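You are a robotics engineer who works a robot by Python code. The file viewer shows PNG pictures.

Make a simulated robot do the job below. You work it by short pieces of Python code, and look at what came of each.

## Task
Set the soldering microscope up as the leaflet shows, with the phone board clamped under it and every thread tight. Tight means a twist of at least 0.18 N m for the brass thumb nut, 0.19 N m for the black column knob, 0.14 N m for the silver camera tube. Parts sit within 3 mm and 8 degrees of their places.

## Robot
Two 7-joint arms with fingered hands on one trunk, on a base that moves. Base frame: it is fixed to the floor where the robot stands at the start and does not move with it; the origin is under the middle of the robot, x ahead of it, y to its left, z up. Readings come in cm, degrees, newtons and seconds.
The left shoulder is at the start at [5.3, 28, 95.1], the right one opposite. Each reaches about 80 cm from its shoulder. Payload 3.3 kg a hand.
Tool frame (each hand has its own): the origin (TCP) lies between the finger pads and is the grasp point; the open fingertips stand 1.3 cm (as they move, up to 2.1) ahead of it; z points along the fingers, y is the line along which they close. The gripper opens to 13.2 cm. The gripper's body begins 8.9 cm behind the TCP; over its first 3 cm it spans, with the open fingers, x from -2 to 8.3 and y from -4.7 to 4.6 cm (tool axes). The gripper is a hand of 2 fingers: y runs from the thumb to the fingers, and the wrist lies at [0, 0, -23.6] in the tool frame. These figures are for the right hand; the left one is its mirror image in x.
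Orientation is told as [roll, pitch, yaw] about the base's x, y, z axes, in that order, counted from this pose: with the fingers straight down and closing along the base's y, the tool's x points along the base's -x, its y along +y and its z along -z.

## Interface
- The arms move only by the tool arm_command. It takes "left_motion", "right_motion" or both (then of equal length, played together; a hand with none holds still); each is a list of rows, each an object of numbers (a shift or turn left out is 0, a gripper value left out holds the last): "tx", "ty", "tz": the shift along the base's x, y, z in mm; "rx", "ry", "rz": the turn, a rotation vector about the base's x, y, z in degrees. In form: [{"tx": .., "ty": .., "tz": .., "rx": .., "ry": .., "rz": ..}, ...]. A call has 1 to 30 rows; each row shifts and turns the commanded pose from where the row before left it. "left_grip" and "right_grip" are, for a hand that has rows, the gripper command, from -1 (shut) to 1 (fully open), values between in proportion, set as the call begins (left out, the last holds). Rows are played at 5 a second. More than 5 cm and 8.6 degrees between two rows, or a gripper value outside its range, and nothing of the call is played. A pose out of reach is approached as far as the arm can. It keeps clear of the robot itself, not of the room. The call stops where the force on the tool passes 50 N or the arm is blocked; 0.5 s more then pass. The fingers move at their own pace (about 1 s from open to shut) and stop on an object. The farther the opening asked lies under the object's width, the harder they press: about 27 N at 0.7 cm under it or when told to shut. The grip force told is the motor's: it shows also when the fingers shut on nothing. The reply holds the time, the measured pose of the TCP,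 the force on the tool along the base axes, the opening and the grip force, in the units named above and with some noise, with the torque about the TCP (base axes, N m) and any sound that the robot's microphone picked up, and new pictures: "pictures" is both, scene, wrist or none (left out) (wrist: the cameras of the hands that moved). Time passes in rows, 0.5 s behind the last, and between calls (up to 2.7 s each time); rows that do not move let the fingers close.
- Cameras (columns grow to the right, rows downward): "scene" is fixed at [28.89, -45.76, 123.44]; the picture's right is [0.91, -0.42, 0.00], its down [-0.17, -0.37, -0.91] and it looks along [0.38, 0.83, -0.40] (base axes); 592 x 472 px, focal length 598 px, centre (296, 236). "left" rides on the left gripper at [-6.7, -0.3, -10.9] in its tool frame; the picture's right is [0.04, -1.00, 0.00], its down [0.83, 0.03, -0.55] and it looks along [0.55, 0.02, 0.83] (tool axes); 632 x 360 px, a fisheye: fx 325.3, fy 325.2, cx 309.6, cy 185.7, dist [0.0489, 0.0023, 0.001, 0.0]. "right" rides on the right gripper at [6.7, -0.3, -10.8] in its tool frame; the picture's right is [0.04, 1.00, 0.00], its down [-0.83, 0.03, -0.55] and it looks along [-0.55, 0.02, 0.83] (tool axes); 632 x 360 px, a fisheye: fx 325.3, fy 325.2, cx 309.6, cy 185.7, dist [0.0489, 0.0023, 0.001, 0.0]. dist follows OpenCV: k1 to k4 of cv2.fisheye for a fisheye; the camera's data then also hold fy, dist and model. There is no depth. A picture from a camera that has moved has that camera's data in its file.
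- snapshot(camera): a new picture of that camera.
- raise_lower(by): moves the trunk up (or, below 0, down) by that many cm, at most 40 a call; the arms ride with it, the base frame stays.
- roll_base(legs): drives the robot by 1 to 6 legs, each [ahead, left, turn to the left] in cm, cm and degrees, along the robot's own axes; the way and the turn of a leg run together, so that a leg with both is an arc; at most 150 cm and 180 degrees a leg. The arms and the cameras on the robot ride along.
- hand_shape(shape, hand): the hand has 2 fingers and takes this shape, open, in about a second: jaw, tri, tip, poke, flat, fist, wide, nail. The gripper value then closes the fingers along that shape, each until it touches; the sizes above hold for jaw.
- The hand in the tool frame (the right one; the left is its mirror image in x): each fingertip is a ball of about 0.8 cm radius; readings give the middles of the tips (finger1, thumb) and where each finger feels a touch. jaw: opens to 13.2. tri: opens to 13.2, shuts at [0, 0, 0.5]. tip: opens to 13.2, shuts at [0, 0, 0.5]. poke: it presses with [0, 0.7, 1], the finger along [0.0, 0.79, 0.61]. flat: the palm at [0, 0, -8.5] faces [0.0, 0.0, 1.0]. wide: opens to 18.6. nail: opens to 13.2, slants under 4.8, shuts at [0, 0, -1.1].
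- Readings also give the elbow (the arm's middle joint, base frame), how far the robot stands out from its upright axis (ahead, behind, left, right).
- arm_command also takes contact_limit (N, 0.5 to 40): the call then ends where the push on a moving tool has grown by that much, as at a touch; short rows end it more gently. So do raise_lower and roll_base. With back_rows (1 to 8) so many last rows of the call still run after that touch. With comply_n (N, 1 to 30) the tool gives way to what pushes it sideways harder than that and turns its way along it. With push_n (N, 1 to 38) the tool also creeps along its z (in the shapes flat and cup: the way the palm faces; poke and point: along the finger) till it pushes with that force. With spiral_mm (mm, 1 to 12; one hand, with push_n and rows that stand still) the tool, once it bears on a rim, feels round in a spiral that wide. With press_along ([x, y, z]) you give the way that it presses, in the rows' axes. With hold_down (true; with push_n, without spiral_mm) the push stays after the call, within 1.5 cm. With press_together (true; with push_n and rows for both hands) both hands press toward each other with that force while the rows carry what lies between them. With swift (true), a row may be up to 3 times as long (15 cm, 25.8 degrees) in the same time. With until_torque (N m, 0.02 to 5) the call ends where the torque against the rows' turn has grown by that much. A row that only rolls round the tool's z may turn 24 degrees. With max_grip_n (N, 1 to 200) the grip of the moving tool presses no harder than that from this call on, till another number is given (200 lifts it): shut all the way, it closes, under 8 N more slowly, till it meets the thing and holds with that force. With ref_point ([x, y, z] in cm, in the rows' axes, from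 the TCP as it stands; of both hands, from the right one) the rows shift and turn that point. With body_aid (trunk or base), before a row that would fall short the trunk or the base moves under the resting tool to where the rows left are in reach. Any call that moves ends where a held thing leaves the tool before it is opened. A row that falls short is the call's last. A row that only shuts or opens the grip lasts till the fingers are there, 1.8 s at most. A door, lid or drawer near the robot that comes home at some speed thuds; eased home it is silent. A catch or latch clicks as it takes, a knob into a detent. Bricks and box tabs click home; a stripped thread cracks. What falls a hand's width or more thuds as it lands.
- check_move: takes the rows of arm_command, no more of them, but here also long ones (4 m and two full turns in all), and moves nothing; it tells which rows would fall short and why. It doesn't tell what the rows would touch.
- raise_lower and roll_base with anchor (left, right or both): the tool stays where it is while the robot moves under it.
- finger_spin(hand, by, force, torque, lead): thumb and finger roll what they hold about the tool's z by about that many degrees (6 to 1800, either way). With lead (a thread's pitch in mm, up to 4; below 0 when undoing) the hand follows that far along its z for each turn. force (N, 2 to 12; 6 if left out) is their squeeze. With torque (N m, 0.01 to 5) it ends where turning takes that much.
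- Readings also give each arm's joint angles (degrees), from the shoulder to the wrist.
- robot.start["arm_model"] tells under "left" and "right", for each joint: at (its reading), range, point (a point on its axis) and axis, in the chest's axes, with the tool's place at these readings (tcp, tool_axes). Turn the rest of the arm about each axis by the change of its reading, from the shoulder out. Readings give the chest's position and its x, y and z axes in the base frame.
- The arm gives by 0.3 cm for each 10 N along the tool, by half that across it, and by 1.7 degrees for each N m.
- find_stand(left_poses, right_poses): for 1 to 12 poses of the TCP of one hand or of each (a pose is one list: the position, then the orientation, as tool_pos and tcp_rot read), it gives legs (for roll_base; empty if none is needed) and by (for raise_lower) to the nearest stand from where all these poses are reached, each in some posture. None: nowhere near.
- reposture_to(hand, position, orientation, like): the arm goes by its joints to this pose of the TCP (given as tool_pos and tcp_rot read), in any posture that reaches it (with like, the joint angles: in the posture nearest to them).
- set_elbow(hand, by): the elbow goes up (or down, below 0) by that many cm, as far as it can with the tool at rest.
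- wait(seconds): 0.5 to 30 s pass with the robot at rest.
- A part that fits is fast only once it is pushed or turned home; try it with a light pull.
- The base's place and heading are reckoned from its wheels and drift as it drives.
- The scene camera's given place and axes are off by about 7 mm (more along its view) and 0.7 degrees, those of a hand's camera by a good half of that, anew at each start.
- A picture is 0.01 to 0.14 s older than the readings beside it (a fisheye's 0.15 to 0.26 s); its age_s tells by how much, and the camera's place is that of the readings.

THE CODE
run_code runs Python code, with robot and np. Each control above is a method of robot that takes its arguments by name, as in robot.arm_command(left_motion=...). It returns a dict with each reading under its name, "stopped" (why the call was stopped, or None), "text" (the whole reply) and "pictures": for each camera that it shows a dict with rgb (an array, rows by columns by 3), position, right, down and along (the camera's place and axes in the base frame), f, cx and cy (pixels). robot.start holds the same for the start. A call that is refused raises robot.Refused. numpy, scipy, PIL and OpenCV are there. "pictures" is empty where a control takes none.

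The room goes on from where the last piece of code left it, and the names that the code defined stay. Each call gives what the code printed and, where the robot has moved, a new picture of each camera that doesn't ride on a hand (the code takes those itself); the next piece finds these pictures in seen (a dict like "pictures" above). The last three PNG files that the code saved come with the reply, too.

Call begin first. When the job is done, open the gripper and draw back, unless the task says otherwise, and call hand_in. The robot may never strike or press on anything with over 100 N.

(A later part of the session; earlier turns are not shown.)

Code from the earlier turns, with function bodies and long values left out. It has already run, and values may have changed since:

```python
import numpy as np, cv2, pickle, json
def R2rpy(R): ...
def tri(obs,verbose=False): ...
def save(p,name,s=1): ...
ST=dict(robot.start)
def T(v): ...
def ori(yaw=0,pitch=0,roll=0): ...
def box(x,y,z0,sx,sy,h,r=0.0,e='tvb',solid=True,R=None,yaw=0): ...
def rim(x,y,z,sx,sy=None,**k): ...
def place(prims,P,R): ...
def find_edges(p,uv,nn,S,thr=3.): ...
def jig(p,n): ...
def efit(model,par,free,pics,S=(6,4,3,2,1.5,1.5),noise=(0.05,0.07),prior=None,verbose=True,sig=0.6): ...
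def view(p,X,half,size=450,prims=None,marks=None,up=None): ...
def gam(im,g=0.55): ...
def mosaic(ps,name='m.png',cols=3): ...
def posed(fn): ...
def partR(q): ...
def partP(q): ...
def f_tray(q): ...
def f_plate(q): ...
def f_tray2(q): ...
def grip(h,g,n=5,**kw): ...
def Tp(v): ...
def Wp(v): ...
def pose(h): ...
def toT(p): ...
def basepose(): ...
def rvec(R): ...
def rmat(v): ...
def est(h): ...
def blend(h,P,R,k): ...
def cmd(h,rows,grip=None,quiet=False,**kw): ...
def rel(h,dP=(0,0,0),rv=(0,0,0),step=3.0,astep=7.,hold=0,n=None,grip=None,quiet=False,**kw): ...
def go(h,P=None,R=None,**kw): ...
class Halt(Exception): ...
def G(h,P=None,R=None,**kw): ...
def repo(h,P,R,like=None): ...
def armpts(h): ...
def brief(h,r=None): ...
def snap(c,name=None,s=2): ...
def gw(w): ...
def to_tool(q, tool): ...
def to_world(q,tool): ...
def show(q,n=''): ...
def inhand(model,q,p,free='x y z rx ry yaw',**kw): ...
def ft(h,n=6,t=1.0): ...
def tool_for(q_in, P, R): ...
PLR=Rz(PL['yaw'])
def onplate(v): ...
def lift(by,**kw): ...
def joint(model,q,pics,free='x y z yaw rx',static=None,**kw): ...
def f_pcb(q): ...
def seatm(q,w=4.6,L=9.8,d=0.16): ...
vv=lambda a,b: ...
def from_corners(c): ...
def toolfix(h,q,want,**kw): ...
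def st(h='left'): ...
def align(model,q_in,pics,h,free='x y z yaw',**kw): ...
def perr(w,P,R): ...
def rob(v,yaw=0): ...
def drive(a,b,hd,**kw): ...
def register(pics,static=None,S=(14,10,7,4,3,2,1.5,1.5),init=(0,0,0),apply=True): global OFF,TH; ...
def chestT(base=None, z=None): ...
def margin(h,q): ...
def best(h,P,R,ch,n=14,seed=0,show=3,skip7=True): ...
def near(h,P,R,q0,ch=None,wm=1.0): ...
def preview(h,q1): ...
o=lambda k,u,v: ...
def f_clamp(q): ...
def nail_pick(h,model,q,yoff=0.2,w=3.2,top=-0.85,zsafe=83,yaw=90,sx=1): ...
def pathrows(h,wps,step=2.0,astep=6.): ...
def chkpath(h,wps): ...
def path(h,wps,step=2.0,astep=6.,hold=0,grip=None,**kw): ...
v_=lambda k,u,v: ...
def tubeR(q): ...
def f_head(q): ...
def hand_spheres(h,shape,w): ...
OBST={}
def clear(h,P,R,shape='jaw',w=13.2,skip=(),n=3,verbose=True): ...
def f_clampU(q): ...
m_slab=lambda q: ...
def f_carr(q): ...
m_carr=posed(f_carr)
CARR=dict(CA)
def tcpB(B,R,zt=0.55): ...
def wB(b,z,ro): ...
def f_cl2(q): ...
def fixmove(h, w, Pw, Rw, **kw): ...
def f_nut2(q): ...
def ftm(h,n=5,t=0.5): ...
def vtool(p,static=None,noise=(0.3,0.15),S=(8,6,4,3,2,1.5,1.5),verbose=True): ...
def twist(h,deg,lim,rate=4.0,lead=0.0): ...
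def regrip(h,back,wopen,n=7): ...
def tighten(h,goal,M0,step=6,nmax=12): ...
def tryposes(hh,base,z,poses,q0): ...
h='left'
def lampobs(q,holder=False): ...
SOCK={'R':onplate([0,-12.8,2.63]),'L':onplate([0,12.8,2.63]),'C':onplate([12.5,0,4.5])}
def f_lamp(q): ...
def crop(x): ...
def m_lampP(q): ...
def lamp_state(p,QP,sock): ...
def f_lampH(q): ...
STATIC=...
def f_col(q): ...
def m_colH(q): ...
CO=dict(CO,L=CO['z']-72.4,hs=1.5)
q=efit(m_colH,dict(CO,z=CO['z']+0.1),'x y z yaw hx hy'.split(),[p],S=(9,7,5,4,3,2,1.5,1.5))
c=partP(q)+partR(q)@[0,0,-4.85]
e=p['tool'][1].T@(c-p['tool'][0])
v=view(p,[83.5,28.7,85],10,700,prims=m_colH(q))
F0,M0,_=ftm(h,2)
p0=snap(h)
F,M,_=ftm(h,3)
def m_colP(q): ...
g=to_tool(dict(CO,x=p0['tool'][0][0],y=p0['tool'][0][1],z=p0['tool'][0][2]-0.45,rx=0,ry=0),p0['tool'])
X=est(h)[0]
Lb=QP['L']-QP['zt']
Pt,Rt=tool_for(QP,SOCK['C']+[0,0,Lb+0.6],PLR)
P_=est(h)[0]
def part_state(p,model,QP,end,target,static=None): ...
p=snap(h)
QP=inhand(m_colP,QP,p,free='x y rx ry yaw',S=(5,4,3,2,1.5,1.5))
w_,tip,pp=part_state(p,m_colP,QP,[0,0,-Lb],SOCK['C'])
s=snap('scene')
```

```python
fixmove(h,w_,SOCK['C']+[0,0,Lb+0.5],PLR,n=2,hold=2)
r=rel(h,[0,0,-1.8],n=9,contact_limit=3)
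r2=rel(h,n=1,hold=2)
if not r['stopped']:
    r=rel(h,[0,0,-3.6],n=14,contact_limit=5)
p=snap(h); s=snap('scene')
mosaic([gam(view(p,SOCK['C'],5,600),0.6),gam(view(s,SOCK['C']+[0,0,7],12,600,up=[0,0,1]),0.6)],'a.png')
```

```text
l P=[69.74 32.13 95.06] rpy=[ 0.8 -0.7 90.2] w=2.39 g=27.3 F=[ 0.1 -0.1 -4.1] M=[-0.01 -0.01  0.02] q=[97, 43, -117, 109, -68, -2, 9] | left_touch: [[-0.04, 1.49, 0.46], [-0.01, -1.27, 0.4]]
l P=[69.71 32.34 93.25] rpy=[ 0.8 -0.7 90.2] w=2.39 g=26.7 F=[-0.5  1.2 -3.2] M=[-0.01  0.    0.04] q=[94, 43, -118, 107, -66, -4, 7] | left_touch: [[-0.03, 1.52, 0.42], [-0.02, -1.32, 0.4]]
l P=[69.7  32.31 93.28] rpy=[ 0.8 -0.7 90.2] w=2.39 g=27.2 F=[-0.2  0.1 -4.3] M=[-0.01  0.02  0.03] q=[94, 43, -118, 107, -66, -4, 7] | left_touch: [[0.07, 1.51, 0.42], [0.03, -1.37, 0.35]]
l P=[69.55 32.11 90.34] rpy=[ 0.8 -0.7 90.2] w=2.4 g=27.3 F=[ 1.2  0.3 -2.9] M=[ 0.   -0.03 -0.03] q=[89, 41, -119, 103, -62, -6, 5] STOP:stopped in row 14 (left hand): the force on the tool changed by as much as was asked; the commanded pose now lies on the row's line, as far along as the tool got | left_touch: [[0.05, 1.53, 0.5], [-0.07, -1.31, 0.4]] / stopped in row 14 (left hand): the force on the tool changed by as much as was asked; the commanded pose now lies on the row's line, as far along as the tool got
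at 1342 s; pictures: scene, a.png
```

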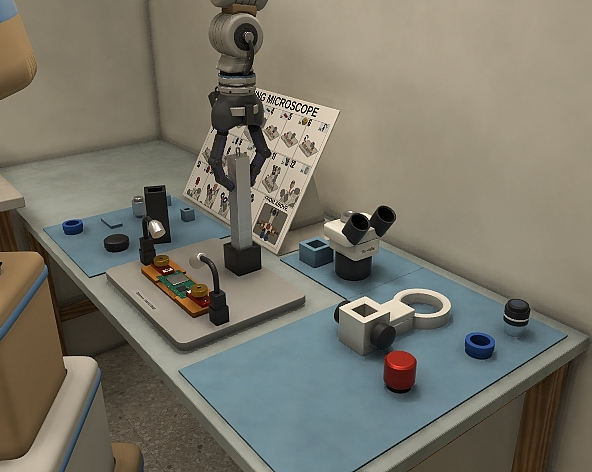

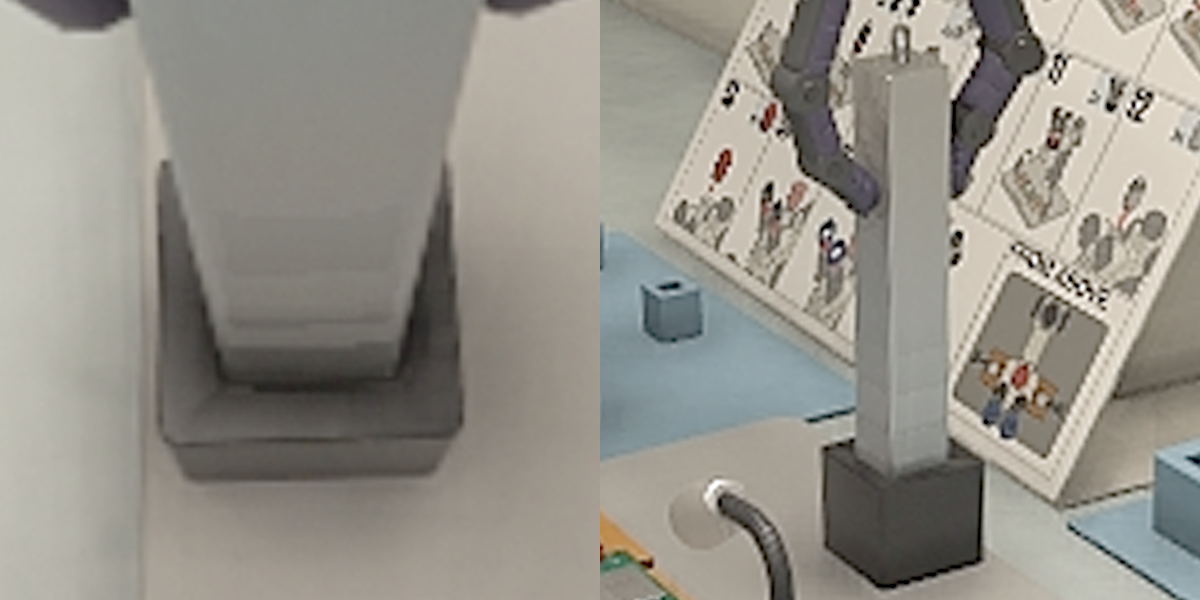

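```python
r=rel(h,n=4,push_n=8)
rel(h,[0,0,0.1],n=1,quiet=True)
grip(h,gw(4.4),4,quiet=True)
CP=[snap(h)]
G(h,[69.6,32.3,100],ori(90),step=2.5,hold=3,quiet=True); CP.append(snap(h))
G(h,[68,33,100.5],ori(135),step=2.5,hold=3,quiet=True); CP.append(snap(h))
G(h,[66,32.4,100],ori(180),step=2.5,hold=3); CP.append(snap(h))
m_colB=lambda q: place(place(f_col(q),[0,0,q['L']],np.eye(3)),partP(q),partR(q))
g=dict(CO,x=SOCK['C'][0],y=SOCK['C'][1],z=73.79,rx=0,ry=0,yaw=0.23)
CB=joint(m_colB,g,CP,free='z rx ry yaw'); CT=partP(CB)+partR(CB)@[0,0,CB['L']]; print('top',CT)
OBST['column']=m_colB(CB); OBST['colholder']=[box(83.53,28.67,72.4,4.78,4.78,3.6)]
mosaic([gam(view(x,CT-[0,0,4],7,450,up=[0,0,1],prims=m_colB(CB)),0.7) for x in CB['_pics'][1:]],'a.png',3)
```

```text
l P=[69.62 32.18 90.26] rpy=[ 0.7 -0.7 90.4] w=2.46 g=27.4 F=[0.1 0.6 2.4] M=[ 0.01 -0.01  0.  ] q=[89, 41, -119, 102, -62, -6, 4] | left_touch: [[-0.02, 1.48, 0.37], [0.02, -1.3, 0.44]]
l P=[65.88 32.49 99.95] rpy=[  0.    0.1 179.9] w=4.6 g=0.1 F=[-0.   0.2 -0. ] M=[0.   0.01 0.02] q=[104, 44, -116, 123, -72, -1, 111]
z=73.906(2) rx=0.002(4) ry=-0.009(4) yaw=0.186(27) | med 0.35px n=1374/1444 inl=0.79
top [69.6  32.39 94.85]
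at 1351 s; pictures: scene, a.png
```

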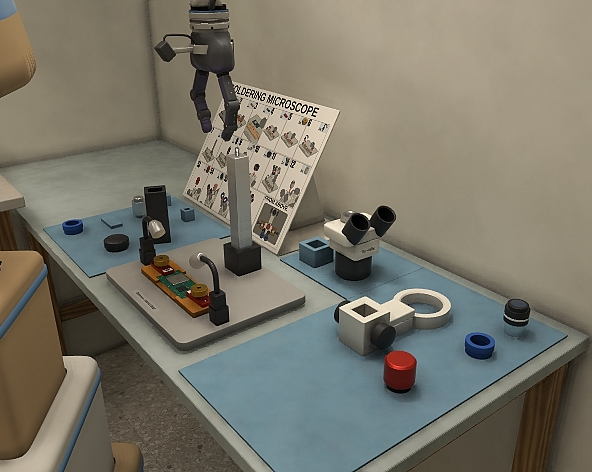

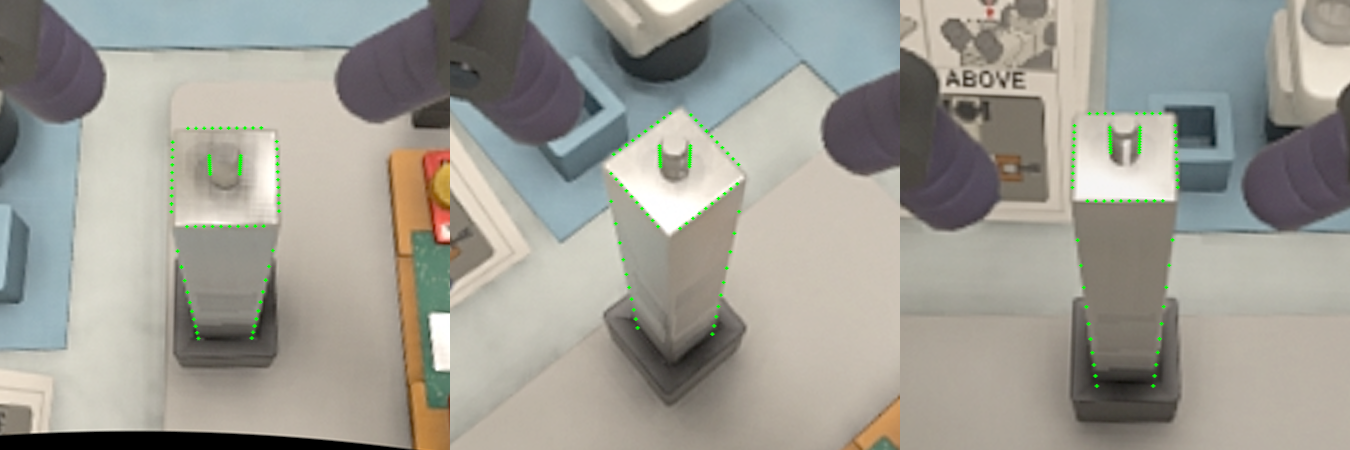

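```python
STATIC=STATIC+m_colB(CB)
wps=[([66,44,98],ori(170)),([66,53,91],ori(160)),([65.5,57,89],ori(110)),([65,56,88.5],ori(60))]
for P_,R_ in wps: clear(h,P_,R_,'jaw',6,n=2)
chkpath(h,wps)
SP=[]
G(h,*wps[0],quiet=True,grip=gw(6))
for P_,R_ in wps[1:]:
    G(h,P_,R_,hold=3,step=3,quiet=True); SP.append(snap(h))
brief(h)
vs=[view(x,[64.7,56.2,81],6,450,up=[0,0,1]) for x in SP]
mosaic([gam(v,0.5) for v in vs],'a.png',3)
```

```text
clear [66 44 98] [(6.6, 'column', [0, 5, -1]), (14.3, 'lampL', [0, 4, 0])]
clear [66 53 91] [(6.2, 'spacer', [0, -4, 0]), (9.6, 'lampL', [0, 4, 0])]
clear [65.5 57.  89. ] [(4.2, 'spacer', [0, 4, 0]), (11.1, 'lampL', [0, 5, -1])]
clear [65.  56.  88.5] [(3.7, 'spacer', [0, 4, 0]), (12.1, 'eye2', [0, 4, 0])]
every row is in reach
left fingertips at the last pose, as now bent (base frame): [[47.8, 70.1, 88.0], [53.7, 68.4, 88.1]]
l P=[65.06 55.91 88.57] rpy=[ 0.   0.3 60.3] w=6.0 g=0.0 F=[-0.2 -0.4 -0.3] M=[-0.01  0.   -0.02] q=[83, 90, -123, 119, -53, -19, -62]
at 1358 s; pictures: scene, a.png
```

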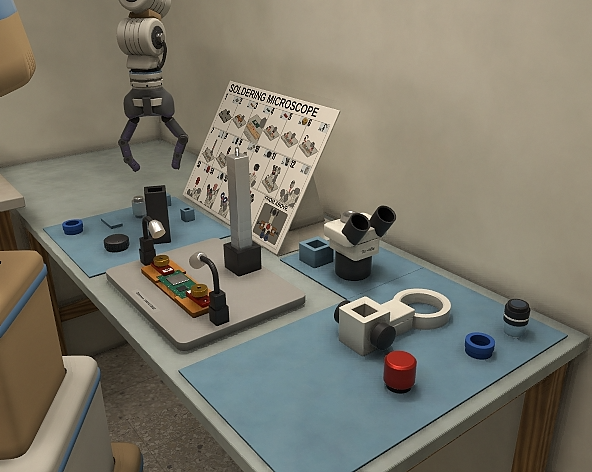

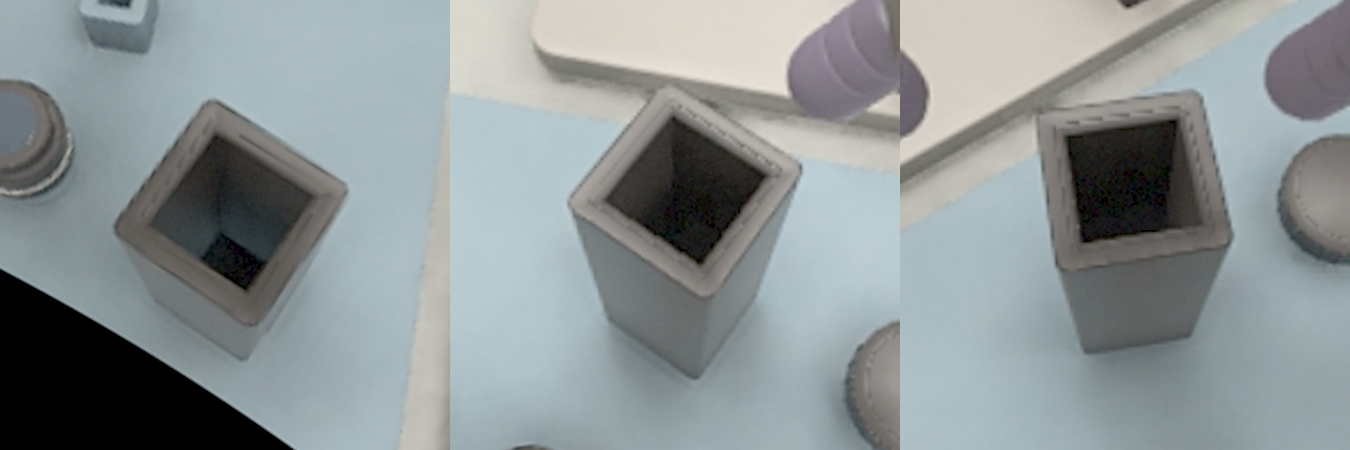

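```python
C1=tri([(vs[0],(115,230)),(vs[1],(708-450,297)),(vs[2],(1232-900,244))],True)
C2=tri([(vs[0],(211,99)),(vs[1],(570-450,203)),(vs[2],(1060-900,269))],True)
C3=tri([(vs[0],(348,190)),(vs[1],(669-450,86)),(vs[2],(1036-900,110))],True)
cen=(C1+C3)/2; e=C2-C1; print(cen,np.linalg.norm(e),np.degrees(np.arctan2(e[1],e[0])))
def f_sp(q): return [box(0,0,-q['L'],q['w'],q['w'],q['L'],0.2,e='tvb'),rim(0,0,-q['dc'],q['wi'],q['wi'])]
m_sp=posed(f_sp)
g=dict(x=cen[0],y=cen[1],z=cen[2],yaw=np.degrees(np.arctan2(e[1],e[0])),L=cen[2]-72.4,w=np.linalg.norm(e)+0.1,wi=2.85,dc=0.0,rx=0,ry=0)
g2=efit(lambda q:m_sp(dict(q,L=q['z']-72.4))[:1],g,'x y z yaw w'.split(),SP,S=(6,4,3,2,1.5,1.5)); g2['L']=g2['z']-72.4
SPC=g2
mosaic([gam(view(x,[64.7,56.2,81],6,450,up=[0,0,1],prims=m_sp(SPC)),0.5) for x in SPC['_pics']],'a.png',3)
I1=tri([(vs[0],(150,226)),(vs[1],(701-450,264)),(vs[2],(1202-900,226))],True); I3=tri([(vs[0],(314,193)),(vs[1],(672-450,116)),(vs[2],(1067-900,135))],True); print(np.linalg.norm(I1-I3)/1.414)
```

```text
[63.43 58.65 83.49] [[-3.1, 1.8], [-0.4, -1.0], [-2.6, -0.4]]
[67.04 57.06 83.55] [[-2.7, 2.6], [-0.8, -2.6], [-1.6, 0.9]]
[65.42 53.4  83.52] [[-1.9, 2.2], [0.1, -5.7], [0.8, 4.3]]
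[64.43 56.02 83.51] 3.9466415151758234 -23.743630187186955
x=64.444(3) y=56.031(3) z=83.628(5) yaw=-23.769(20) w=4.108(1) | med 0.22px n=229/230 inl=0.93
[63.72 57.88 83.36] [[-2.9, 1.4], [0.3, -0.7], [-2.9, -0.4]]
[65.17 54.24 83.46] [[-4.7, 3.4], [0.1, -3.6], [-3.2, 1.3]]
2.7735219531583803
at 1358 s; pictures: a.png
```

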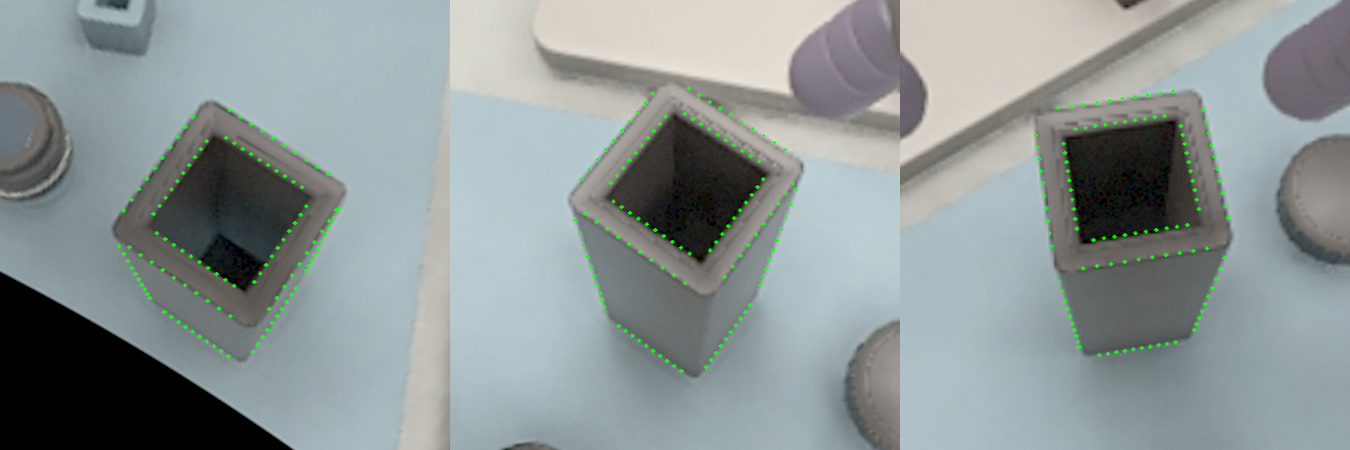

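```python
SPC.pop('_pics',None); SPC['wi']=2.82; SPC['dc']=0.15
OBST['spacer']=m_sp(SPC)
Pg=np.array([SPC['x'],SPC['y'],SPC['z']-0.55]); Rg=ori(90+SPC['yaw'])
for dz in (0,2): clear(h,Pg+[0,0,dz],Rg,'jaw',5.6)
wps=[(Pg,Rg),(Pg+[0,0,8],Rg),([67,48,104],ori(80)),([69,40,108.2],ori(90)),([69.6,32.4,108.2],ori(90.2)),([69.6,32.4,89],ori(90.2))]
clear(h,wps[-1][0],wps[-1][1],'jaw',4.1)
chkpath(h,wps)
ps=[(str(i),P_,R_,0) for i,(P_,R_) in enumerate(wps)]
for z in (132,138): tryposes('left',basepose(),z,ps,[90,50,-115,110,-60,0,0])
```

```text
clear [64.4 56.  83.1] [(0.7, 'spacer', [0, -4, 0]), (7.9, 'knob', [0, 4, 0]), (8.5, 'eye2', [0, -4, 0])]
clear [64.4 56.  85.1] [(1.0, 'spacer', [0, -4, 0]), (9.8, 'eye2', [0, -4, 0]), (9.8, 'knob', [0, 4, 0])]
clear [69.6 32.4 89. ] [(0.7, 'column', [0, -3, 0]), (9.4, 'plate', [0, -3, 0]), (9.7, 'lampL', [0, 4, -1])]
every row is in reach
left fingertips at the last pose, as now bent (base frame): [[56.9, 46.5, 88.5], [64.4, 48.2, 88.6]]
0 [ 24  84 -71 111 -45 -21 -62] 0.0 | 1 [ -4  97 -36 125 -51 -15 -52] 0.01 | 2 [ 136   78 -135  135  -84    6  -12] 0.07 | 3 [ 134   58 -131  127  -75   16    8] 0.02 | 4 [ 126   43 -126  117  -69   18   14] 0.01 | 5 [  85   43 -113  101  -64   -9    2] 0.01 | 
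0 [ 17  75 -71  99 -39 -21 -69] 0.0 | 1 [ 26  87 -71 115 -48 -20 -59] 0.0 | 2 [ 107   79 -120  130  -78   -6  -16] 0.03 | 3 [ 118   60 -126  125  -73    5    6] 0.01 | 4 [ 114   44 -123  115  -68    8   13] 0.01 | 5 [  71   41 -106   90  -61  -15   -8] 0.0 |
at 1358 s; pictures: scene
```

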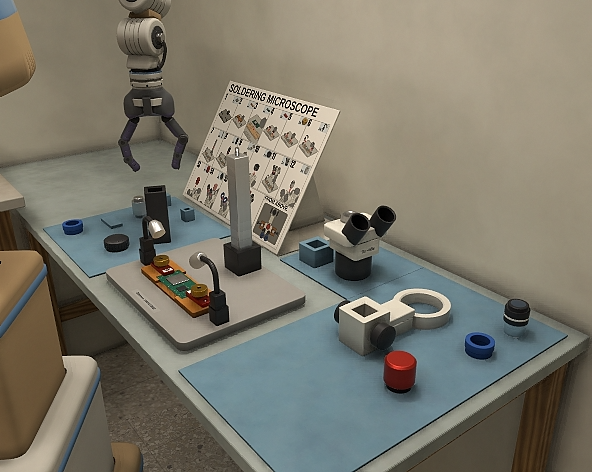

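```python
lift(4)
G(h,Pg+[0,0,4],Rg,grip=gw(5.6),hold=2,quiet=True)
G(h,Pg,Rg,step=1.2,hold=3,contact_limit=2.5)
p=snap(h); q=efit(m_sp,SPC,'x y yaw'.split(),[p],S=(7,5,4,3,2,1.5,1.5))
c=partP(q)+[0,0,-1.0]; e=p['tool'][1].T@(c-p['tool'][0]); print(e, ST['left_fingertips'])
v=view(p,partP(q)-[0,0,3],7,600,prims=m_sp(q)); save(gam(v,0.6),'a.png')
chkpath(h,wps[1:])
```

```text
l P=[65.12 56.12 92.42] rpy=[ 0.   0.3 60.4] w=6.0 g=0.1 F=[ 0.2 -0.3 -0.1] M=[ 0.01  0.02 -0.01] q=[82, 90, -122, 120, -54, -18, -62]
r P=[ 33.    -8.07 128.05] rpy=[  0.1   0.  -35. ] w=3.87 g=0.0 F=[-0.2  0.3  0.9] M=[ 0.03 -0.02  0.01] q=[141, 36, -98, 125, -84, 46, 90]
chest [ 23.77  26.36 136.69] [-64.9, 11.2]
l P=[64.43 55.82 83.22] rpy=[ 0.  -0.1 65.9] w=5.62 g=0.0 F=[-0.1 -0.2 -0. ] M=[0.02 0.01 0.01] q=[62, 76, -124, 104, -29, -20, -60]
x=64.397(5) y=55.994(5) yaw=-23.572(30) | med 0.24px n=70/70 inl=0.91
[-0.14  0.12  0.55] [[0.02, 3.63, 0.53], [0.0, -3.72, 0.42]]
every row is in reach
left fingertips at the last pose, as now bent (base frame): [[57.0, 46.5, 88.5], [64.1, 48.2, 88.6]]
at 1363 s; pictures: scene, a.png
```

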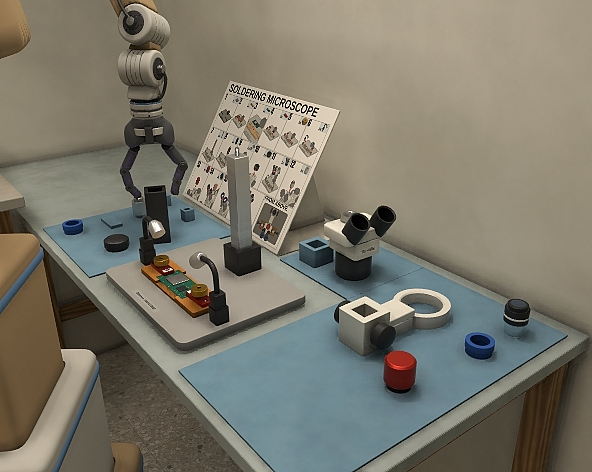

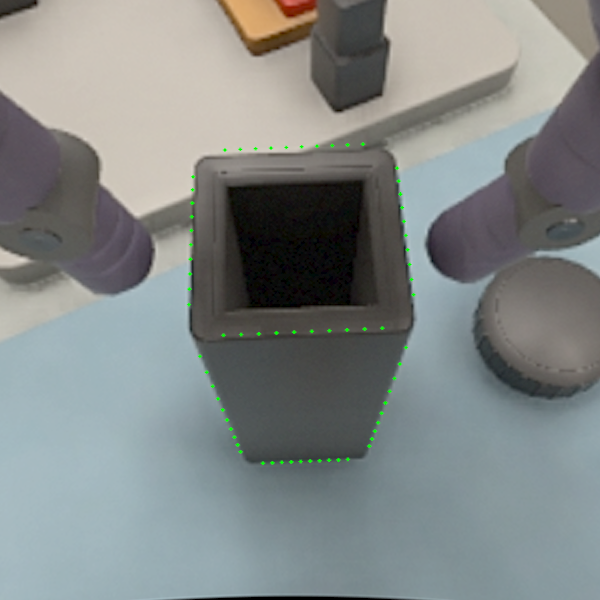

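```python
q=efit(lambda q:m_sp(dict(q,L=11.08)),dict(q,z=83.48),'x y z yaw'.split(),[p],S=(7,5,4,3,2,1.5,1.5)); q['L']=11.08
c=partP(q)+[0,0,-1.0]; e=p['tool'][1].T@(c-p['tool'][0]); print(e)
rel(h,p['tool'][1]@(e-[0,-0.03,0.5]),[0,0,0.3],n=1,hold=2,quiet=True)
F0,M0,_=ftm(h,2)
grip(h,-1,7,max_grip_n=18); print(ST['left_fingertips'])
p0=snap(h)
def m_spP(q): return place(place(f_sp(q),[0,0,1.0],np.eye(3)),partP(q),partR(q))
g=to_tool(dict(q,z=q['z']-1.0),p0['tool']); g.update(x=0,y=0,z=0.5); g.pop('_pics',None)
QP=inhand(m_spP,g,p0,free='x y z yaw',S=(6,4,3,2,1.5,1.5))
r=rel(h,[0,0,3],n=4,hold=2)
F,M,_=ftm(h,2); print('load',F-F0,M-M0)
p=snap(h); QP=inhand(m_spP,QP,p,free='x y z rx ry yaw',S=(5,4,3,2,1.5,1.5))
v=view(p,est(h)[0]-[0,0,3],7,600,prims=m_spP(to_world(QP,p['tool']))); save(gam(v,0.6),'a.png')
```

```text
x=64.395(5) y=55.991(5) z=83.496(5) yaw=-23.575(31) | med 0.21px n=69/70 inl=0.96
[-0.13  0.12  0.68]
l P=[64.36 56.   83.04] rpy=[ 0.1 -0.1 66.4] w=3.66 g=18.2 F=[ 0.3 -0.1 -0.1] M=[ 0.02 -0.04  0.  ] q=[61, 76, -124, 104, -29, -19, -60] | left_touch: [[-0.04, 2.1, 0.48], [0.0, -2.09, 0.41]]
[[0.0, 2.56, 0.5], [-0.01, -2.54, 0.39]]
x=0.003(1) y=0.004(1) z=0.464(2) yaw=-0.298(47) | med 0.21px n=58/58 inl=0.95
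  world [64.36 56.04 82.54] rx,ry,yaw [ -0.02  -0.01 -23.89]
l P=[64.31 56.16 85.94] rpy=[ 0.  -0.1 66.4] w=3.66 g=18.0 F=[-0.4  0.  -0.9] M=[0.03 0.   0.01] q=[65, 81, -122, 110, -36, -20, -60] | left_touch: [[-0.01, 2.12, 0.47], [-0.02, -2.1, 0.41]]
load [-0.22  0.05 -1.15] [-0.01 -0.02 -0.01]
x=-0.006(2) y=0.012(1) z=0.461(3) rx=-0.162(10) ry=-0.159(14) yaw=-0.206(47) | med 0.19px n=59/59 inl=0.92
  world [64.35 56.11 85.51] rx,ry,yaw [ -0.22  -0.09 -23.81]
at 1369 s; pictures: scene, a.png
```

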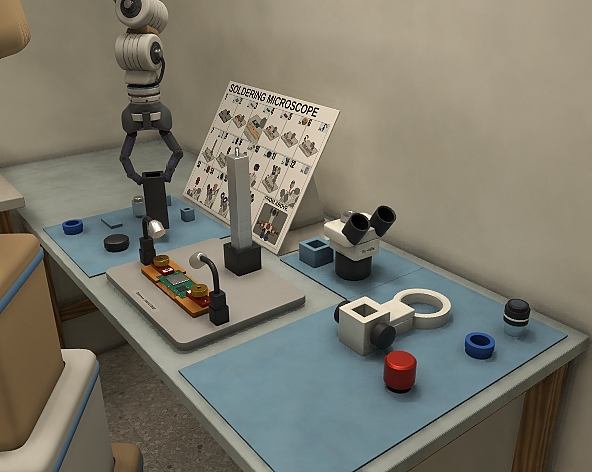

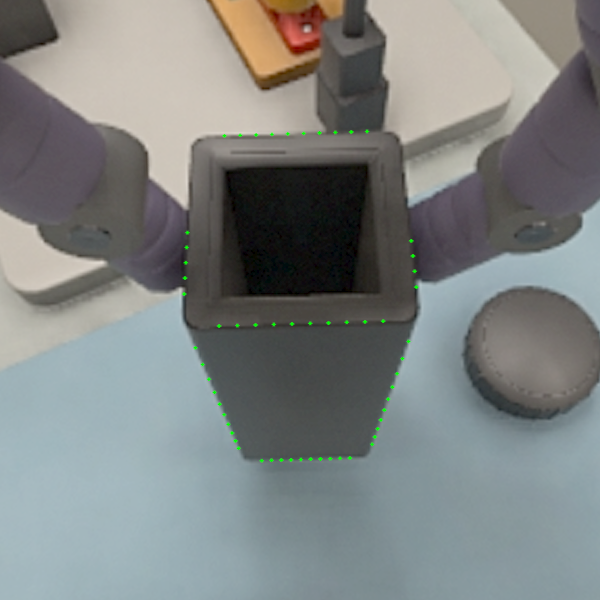

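```python
OBST.pop('spacer'); Ls=10.08; CT=np.array([69.605,32.39,94.8])
Pt,Rt=tool_for(QP,CT+[0,0,Ls+2.3],PLR); print(Pt,R2rpy(Rt))
wps=[([66,52,94],ori(70)),([68,45,104],ori(80)),([69,39,108.3],ori(90)),(Pt+[0,0,0.5],Rt),(Pt,Rt)]
path(h,wps,step=2.5,hold=3)
p=snap(h); QP=inhand(m_spP,QP,p,free='x y z rx ry yaw',S=(5,4,3,2,1.5,1.5))
w_,tip,pp=part_state(p,m_spP,QP,[0,0,-Ls],CT)
s=snap('scene')
mosaic([gam(view(pp,CT,7,600,prims=m_spP(w_)+STATIC),0.6),gam(view(s,CT+[0,0,2],6,600,up=[0,0,1]),0.6)],'a.png')
```

```text
[ 69.62  32.38 107.64] [ 0.23 -0.26 90.39]
l P=[ 69.57  32.43 107.75] rpy=[ 0.1 -0.6 90.4] w=3.7 g=17.6 F=[-0.  -0.1 -1.3] M=[-0.02  0.03 -0.02] q=[112, 45, -118, 116, -73, 8, 14] | left_touch: [[-0.01, 2.02, 0.45], [0.09, -2.09, 0.38]]
x=0.008(1) y=0.007(1) z=0.470(2) rx=-0.218(9) ry=-0.182(14) yaw=0.036(42) | med 0.12px n=59/59 inl=0.93
  world [ 69.59  32.39 107.24] rx,ry,yaw [ 0.11 -0.07  0.47]
 | med 0.28px n=423/444 inl=0.86
tool [ 69.77  32.33 107.75] (read [ 69.6   32.41 107.78] ) end - target [ 0.17 -0.01  2.4 ] axis [-0.   -0.01  1.  ] yaw 0.59
at 1373 s; pictures: scene, a.png
```

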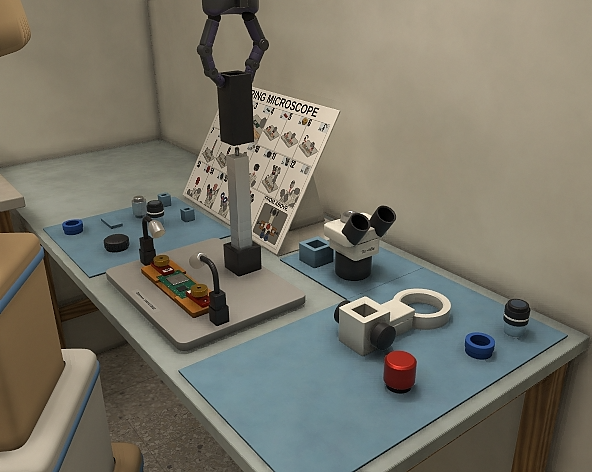

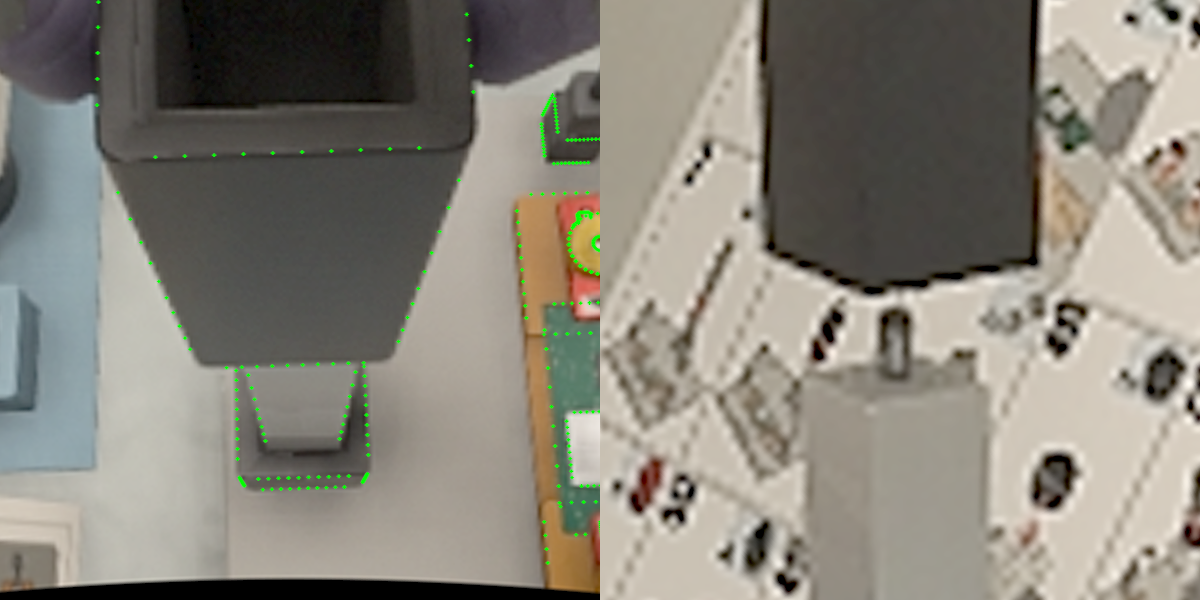

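```python
fixmove(h,w_,CT+[0,0,Ls+0.45],PLR,n=5,hold=2,contact_limit=3)
p=snap(h); QP=inhand(m_spP,QP,p,free='x y z rx ry yaw',S=(4,3,2,1.5,1.5))
w_,tip,pp=part_state(p,m_spP,QP,[0,0,-Ls],CT)
d=CT-tip; d[2]=0
if np.linalg.norm(d)>0.05: rel(h,d*0.8,n=1,hold=2,quiet=True)
r=rel(h,[0,0,-1.8],n=12,contact_limit=2.5)
r=rel(h,n=1,hold=2)
p=snap(h); s=snap('scene')
mosaic([gam(view(p,CT,7,600),0.6),gam(view(s,CT+[0,0,2],8,600,up=[0,0,1]),0.6)],'a.png')
```

```text
l P=[ 69.43  32.54 105.8 ] rpy=[ 0.3 -0.1 90.1] w=3.7 g=18.2 F=[-0.1  0.1 -1.1] M=[ 0.    0.   -0.02] q=[109, 45, -119, 116, -71, 6, 13] | left_touch: [[0.02, 2.13, 0.49], [0.04, -2.18, 0.34]]
x=0.005(1) y=0.008(1) z=0.456(2) rx=-0.246(9) ry=-0.187(14) yaw=-0.030(42) | med 0.12px n=59/59 inl=0.90
  world [ 69.43  32.48 105.33] rx,ry,yaw [-0.22  0.03  0.05]
 | med 0.31px n=436/447 inl=0.86
tool [ 69.62  32.49 105.82] (read [ 69.44  32.48 105.83] ) end - target [-0.03  0.08  0.48] axis [0. 0. 1.] yaw -0.01
l P=[ 69.54  32.41 103.95] rpy=[ 0.3 -0.1 90.1] w=3.69 g=17.7 F=[-0.1 -0.1 -0.6] M=[-0.   -0.01 -0.01] q=[106, 45, -119, 114, -69, 3, 12] | left_touch: [[-0.04, 2.11, 0.5], [-0.01, -2.12, 0.39]]
l P=[ 69.55  32.42 103.95] rpy=[ 0.3 -0.1 90.1] w=3.69 g=18.1 F=[ 0.1  0.5 -1.2] M=[0.01 0.01 0.  ] q=[106, 45, -119, 114, -69, 3, 12] | left_touch: [[0.05, 2.11, 0.56], [-0.04, -2.1, 0.4]]
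at 1379 s; pictures: scene, a.png
```

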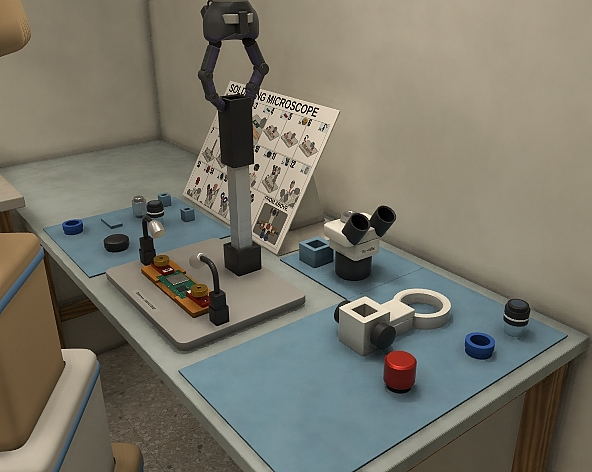

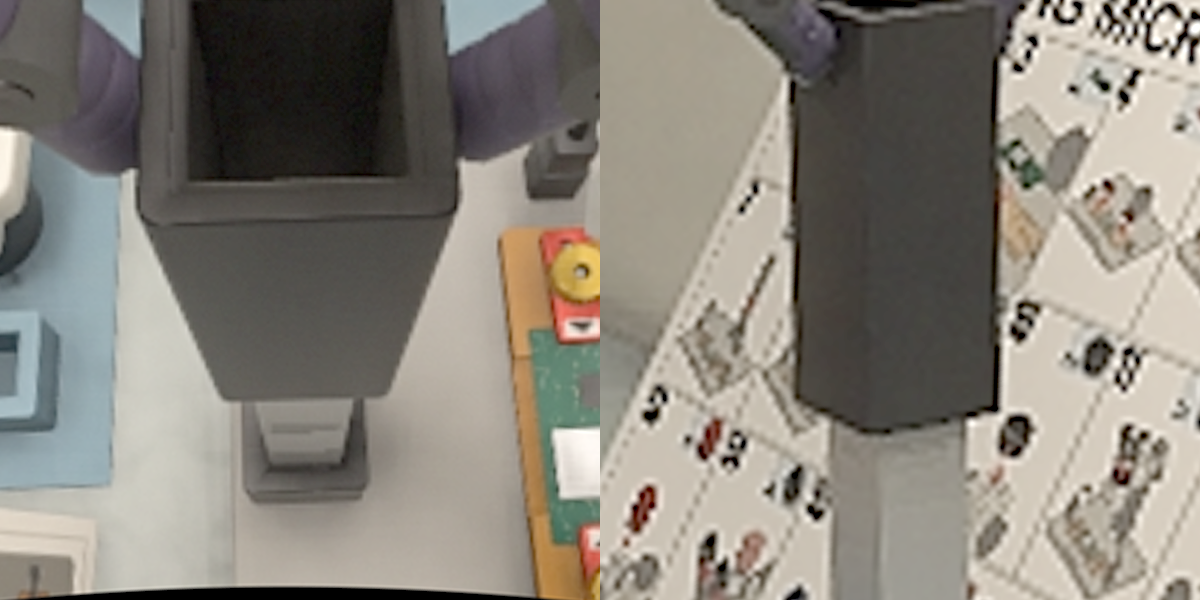

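```python
def descend(h,zend,seg=4.0,lim=4,step=0.4,base=None,k=0.04):
    for i in range(12):
        z=est(h)[0][2]
        if z-zend<0.05: return None
        d=min(seg,z-zend)
        r=rel(h,[0,0,-d],n=max(1,int(np.ceil(d/step))),contact_limit=lim,quiet=True)
        r2=rel(h,n=1,hold=2,quiet=True); F=T(r2[h+'_mean force'])
        print(np.round(pose(h)[0],2),'F',F.round(1),'M',T(r2[h+'_ft_torque']).round(2),'stop' if r['stopped'] else '')
        if r['stopped']: return r
        if np.linalg.norm(F[:2])>1.0: rel(h,np.r_[np.clip(F[:2]*k,-0.12,0.12),0],n=1,quiet=True)
descend(h,88.5)
s=snap('scene'); save(gam(view(s,CT-[0,0,7],14,600,up=[0,0,1]),0.6),'a.png')
```

```text
[ 69.51  32.33 100.03] F [ 0.5 -0.1 -1. ] M [ 0.    0.01 -0.03] 
[69.47 32.44 96.08] F [ 0.1  0.  -1. ] M [-0.04 -0.   -0.01] 
[69.51 32.31 91.7 ] F [-0.4 -0.5 -1.3] M [ 0.03 -0.02  0.  ] 
[69.45 32.39 88.91] F [-0.1 -0.2 -0.6] M [ 0.   -0.03  0.  ] stop
at 1392 s; pictures: scene, a.png
```

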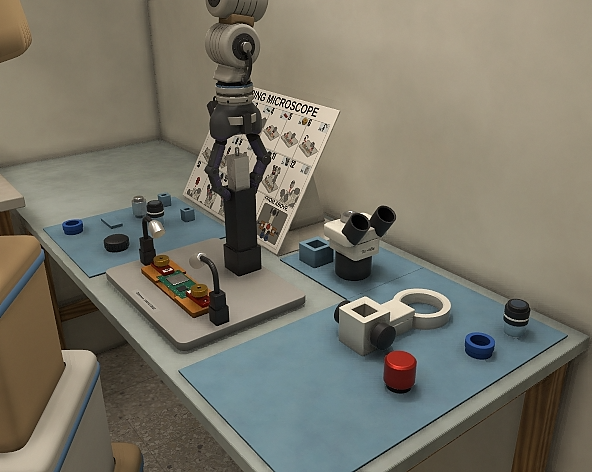

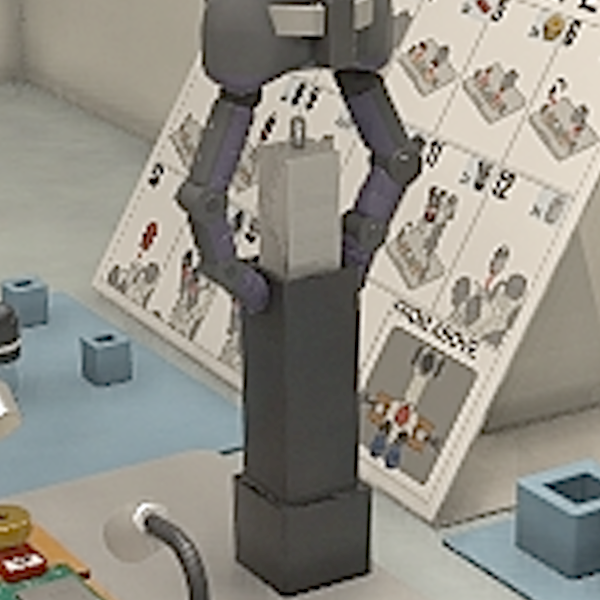

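```python
r=rel(h,n=3,push_n=4)
rel(h,[0,0,0.05],n=1,quiet=True)
grip(h,gw(5.8),4,quiet=True,max_grip_n=200)
G(h,[69.6,32.4,101],ori(90),step=2.5,hold=2,quiet=True); p=snap(h)
SPQ=dict(SPC,x=CT[0],y=CT[1],z=89.37,L=11.08,yaw=0.23,rx=0,ry=0)
q=joint(lambda q:m_sp(q)[:1],SPQ,[p],free='z')
STATIC=STATIC+m_sp(SPQ)[:1]; OBST['column']=m_colB(CB)+m_sp(SPQ)
Pp,Rp=rob([33,20,112],180)
G(h,[66,36,108],ori(110),quiet=True); G(h,Pp,Rp,step=4)
Pp,Rp=rob([34,-20,114],0); G('right',Pp,Rp,step=4)
drive(24.5,24,50.4)
```

```text
l P=[69.42 32.37 88.89] rpy=[ 0.1  0.  90.1] w=3.61 g=18.7 F=[0.1 0.9 2.2] M=[-0.03 -0.01  0.01] q=[83, 39, -123, 96, -53, -10, 1] | left_touch: [[-0.04, 2.1, 0.47], [-0.03, -2.13, 0.53]]
z=89.712(9) | med 0.39px n=488/512 inl=0.79
l P=[ 61.85  24.25 111.82] rpy=[ -0.2  -0.5 145.5] w=5.79 g=0.2 F=[-0.1  0.  -0.7] M=[-0.02  0.    0.  ] q=[118, 27, -112, 121, -70, 17, 92]
r P=[ 39.95  -8.9  113.91] rpy=[  0.2   0.3 -34.5] w=3.87 g=0.0 F=[0.2 1.4 1.4] M=[-0.02 -0.05 -0.01] q=[125, 25, -117, 119, -65, 22, 91]
l P=[ 30.73  61.95 111.98] rpy=[   0.    -0.2 -130.6] w=5.79 g=0.1 F=[ 0.4  0.1 -0.1] M=[-0.02  0.    0.01] q=[118, 27, -112, 121, -70, 17, 92]
r P=[ 61.5   36.69 113.9 ] rpy=[ 0.   0.2 49.5] w=3.87 g=0.0 F=[ 0.3 -0.2  0.1] M=[ 0.01 -0.    0.04] q=[125, 25, -117, 119, -65, 22, 91]
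base [24.54 23.93 49.35] [37.7, 30.0, 45.5, 44.6]
at 1405 s; pictures: scene
```

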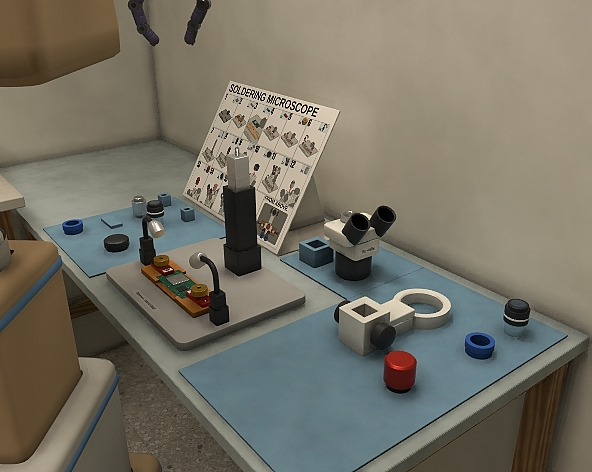

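```python
h='right'
pics=[]
for P_,R_ in (([61,34,100],ori(15)),([62,29,92],ori(30)),([66,22,90],ori(90))):
    clear(h,P_,R_,'jaw',3.9,n=1); G(h,P_,R_,hold=3,step=3.5,quiet=True); pics.append(snap(h))
brief(h)
register(pics)
mosaic([gam(x,0.7) for x in pics],'a.png',2)
```

```text
clear [ 61  34 100] [(7.2, 'column', [0, -3, 0])]
clear [62 29 92] [(5.2, 'column', [0, -3, 0])]
clear [66 22 90] [(6.5, 'lampR', [0, 3, 0])]
r P=[66.06 21.94 89.92] rpy=[ 0.4 -0.6 90.2] w=3.87 g=0.0 F=[0.3 0.1 0.5] M=[0.02 0.01 0.02] q=[82, 52, -125, 119, -54, -23, 20]
x=-0.085(3) y=0.144(3) z=-0.055(2) yaw=-0.083(5) | med 0.29px n=1092/1174 inl=0.80
TH 13.264213113483503 OFF [-0.15  0.09  0.  ] base [24.64 23.74 49.44]
at 1411 s; pictures: scene, a.png
```

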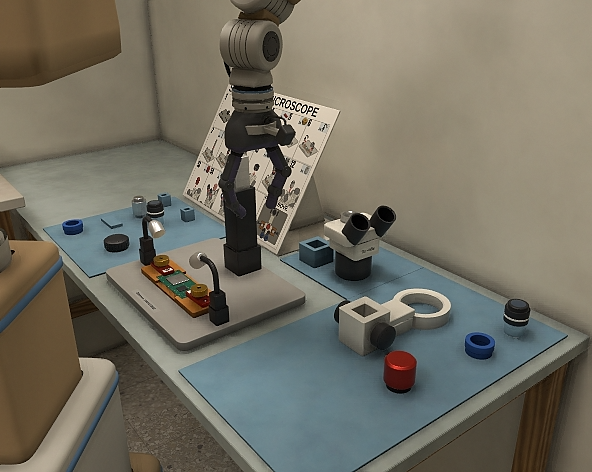

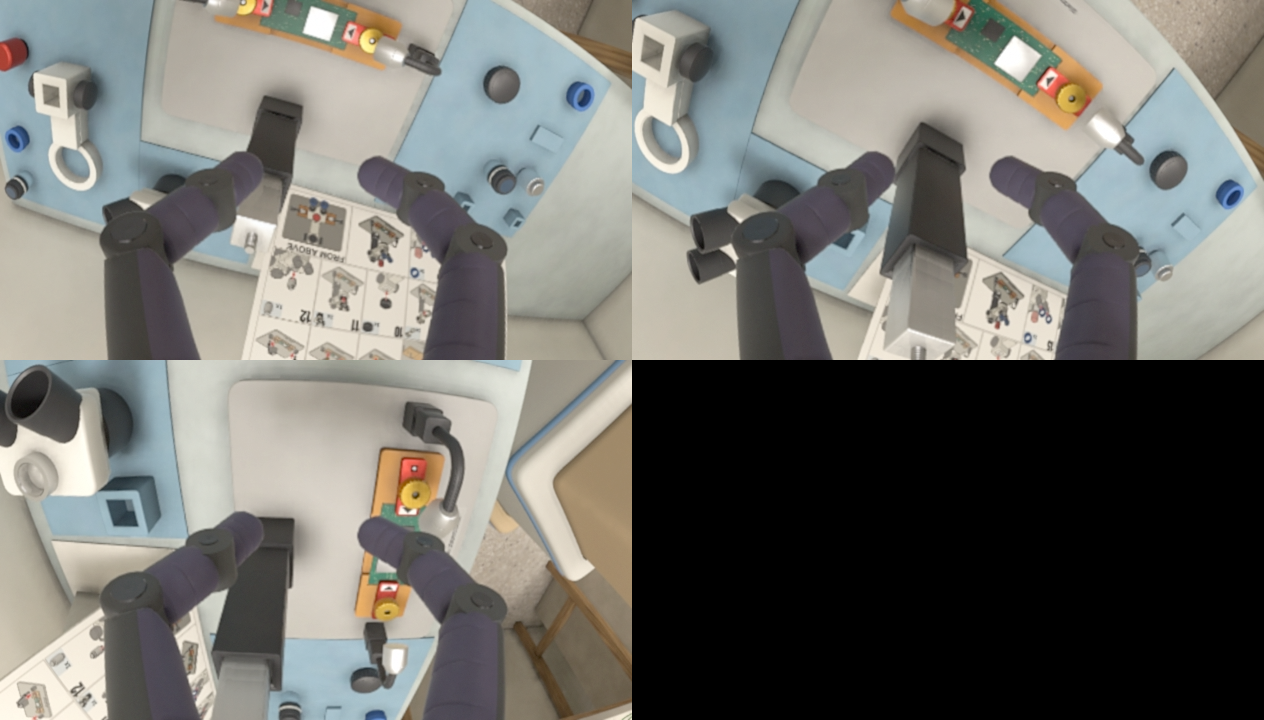

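```python
pics2=[toT(dict(x)) if False else x for x in pics]
q=joint(lambda q:m_sp(q)[:1],SPQ,pics[1:],free='z',static=STATIC[:-1])
print({k:(round(v,2) if isinstance(v,float) else v) for k,v in CARR.items() if k[0]!='_'})
G(h,[72,14,90],ori(50),quiet=True)
lift(-5)
KP=[]
for P_,R_ in (([76,8,86],ori(60)),([78,3,85],ori(0)),([78,0,84],ori(-40))):
    clear(h,P_,R_,'jaw',3.9,n=1); G(h,P_,R_,hold=3,step=3.5,quiet=True); KP.append(snap(h))
brief(h)
C2=efit(m_carr,CARR,'x y yaw'.split(),KP,S=(8,6,4,3,2,1.5,1.5))
mosaic([gam(view(x,[77,3.3,75],10,560,up=[0,0,1],prims=m_carr(C2)),0.8) for x in C2['_pics']],'a.png',2)
for pr in f_carr(C2): print(np.round(pr['c'],2),round(pr['hx'],2),round(pr['hy'],2),round(pr['r'],2),round(pr['h'],2),pr['e'],pr['solid'])
```

```text
z=89.248(3) | med 0.28px n=717/770 inl=0.78
{'x': 72.2, 'y': 3.27, 'z': 72.4, 'yaw': 180.17, 's': 5.39, 'h': 5.44, 'si': 2.81, 'la': 6.2, 'wa': 4.4, 'ha': 3.2, 'dr': 9.11, 'hr': 2.0, 'dri': 6.61, 'ky': 3.06, 'kz': 3.02, 'kd': 3.68, 'kh': 1.56, 'rx': 0, 'ry': 0}
l P=[ 30.75  61.64 106.9 ] rpy=[  -0.1   -0.2 -130.6] w=5.79 g=0.1 F=[ 0.3 -0.2 -0.7] M=[-0.04  0.03  0.03] q=[108, 29, -97, 120, -84, 14, 90]
r P=[71.99 14.11 85.31] rpy=[-0.4  0.4 49.8] w=3.87 g=0.1 F=[-0.7  0.3 -0.4] M=[-0.   -0.02  0.  ] q=[48, 73, -80, 114, -66, -23, 35]
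chest [ 25.09  23.87 131.58] [-59.5, 16.6]
clear [76  8 86] [(7.5, 'carrier', [0, 3, 0])]
clear [78  3 85] [(6.5, 'carrier', [0, 3, 0])]
clear [78  0 84] [(5.6, 'carrier', [0, -3, 0])]
r P=[77.93 -0.01 83.91] rpy=[ -0.1   0.  -40. ] w=3.87 g=0.0 F=[-0.4 -0.3  0. ] M=[-0.02 -0.01  0.  ] q=[34, 92, -83, 101, -41, -8, 96]
x=72.246(3) y=3.262(3) yaw=180.275(5) | med 0.24px n=446/472 inl=0.89
[0. 0. 0.] 2.5 2.5 0.2 5.44 tvb True
[0.   0.   5.44] 1.4 1.4 0.0 0 T False
[-5.8  0.   0. ] 3.0 2.1 0.1 3.2 f True
[-12.5   0.    0. ] 0.0 0.0 4.55 2.0 fb True
[-12.5   0.    2. ] 0.0 0.0 3.3 0 T False
[0.   3.06 3.02] 0.0 0.0 1.84 1.56 tv True
[ 0.   -3.06  3.02] 0.0 0.0 1.84 1.56 tv True
at 1420 s; pictures: scene, a.png
```

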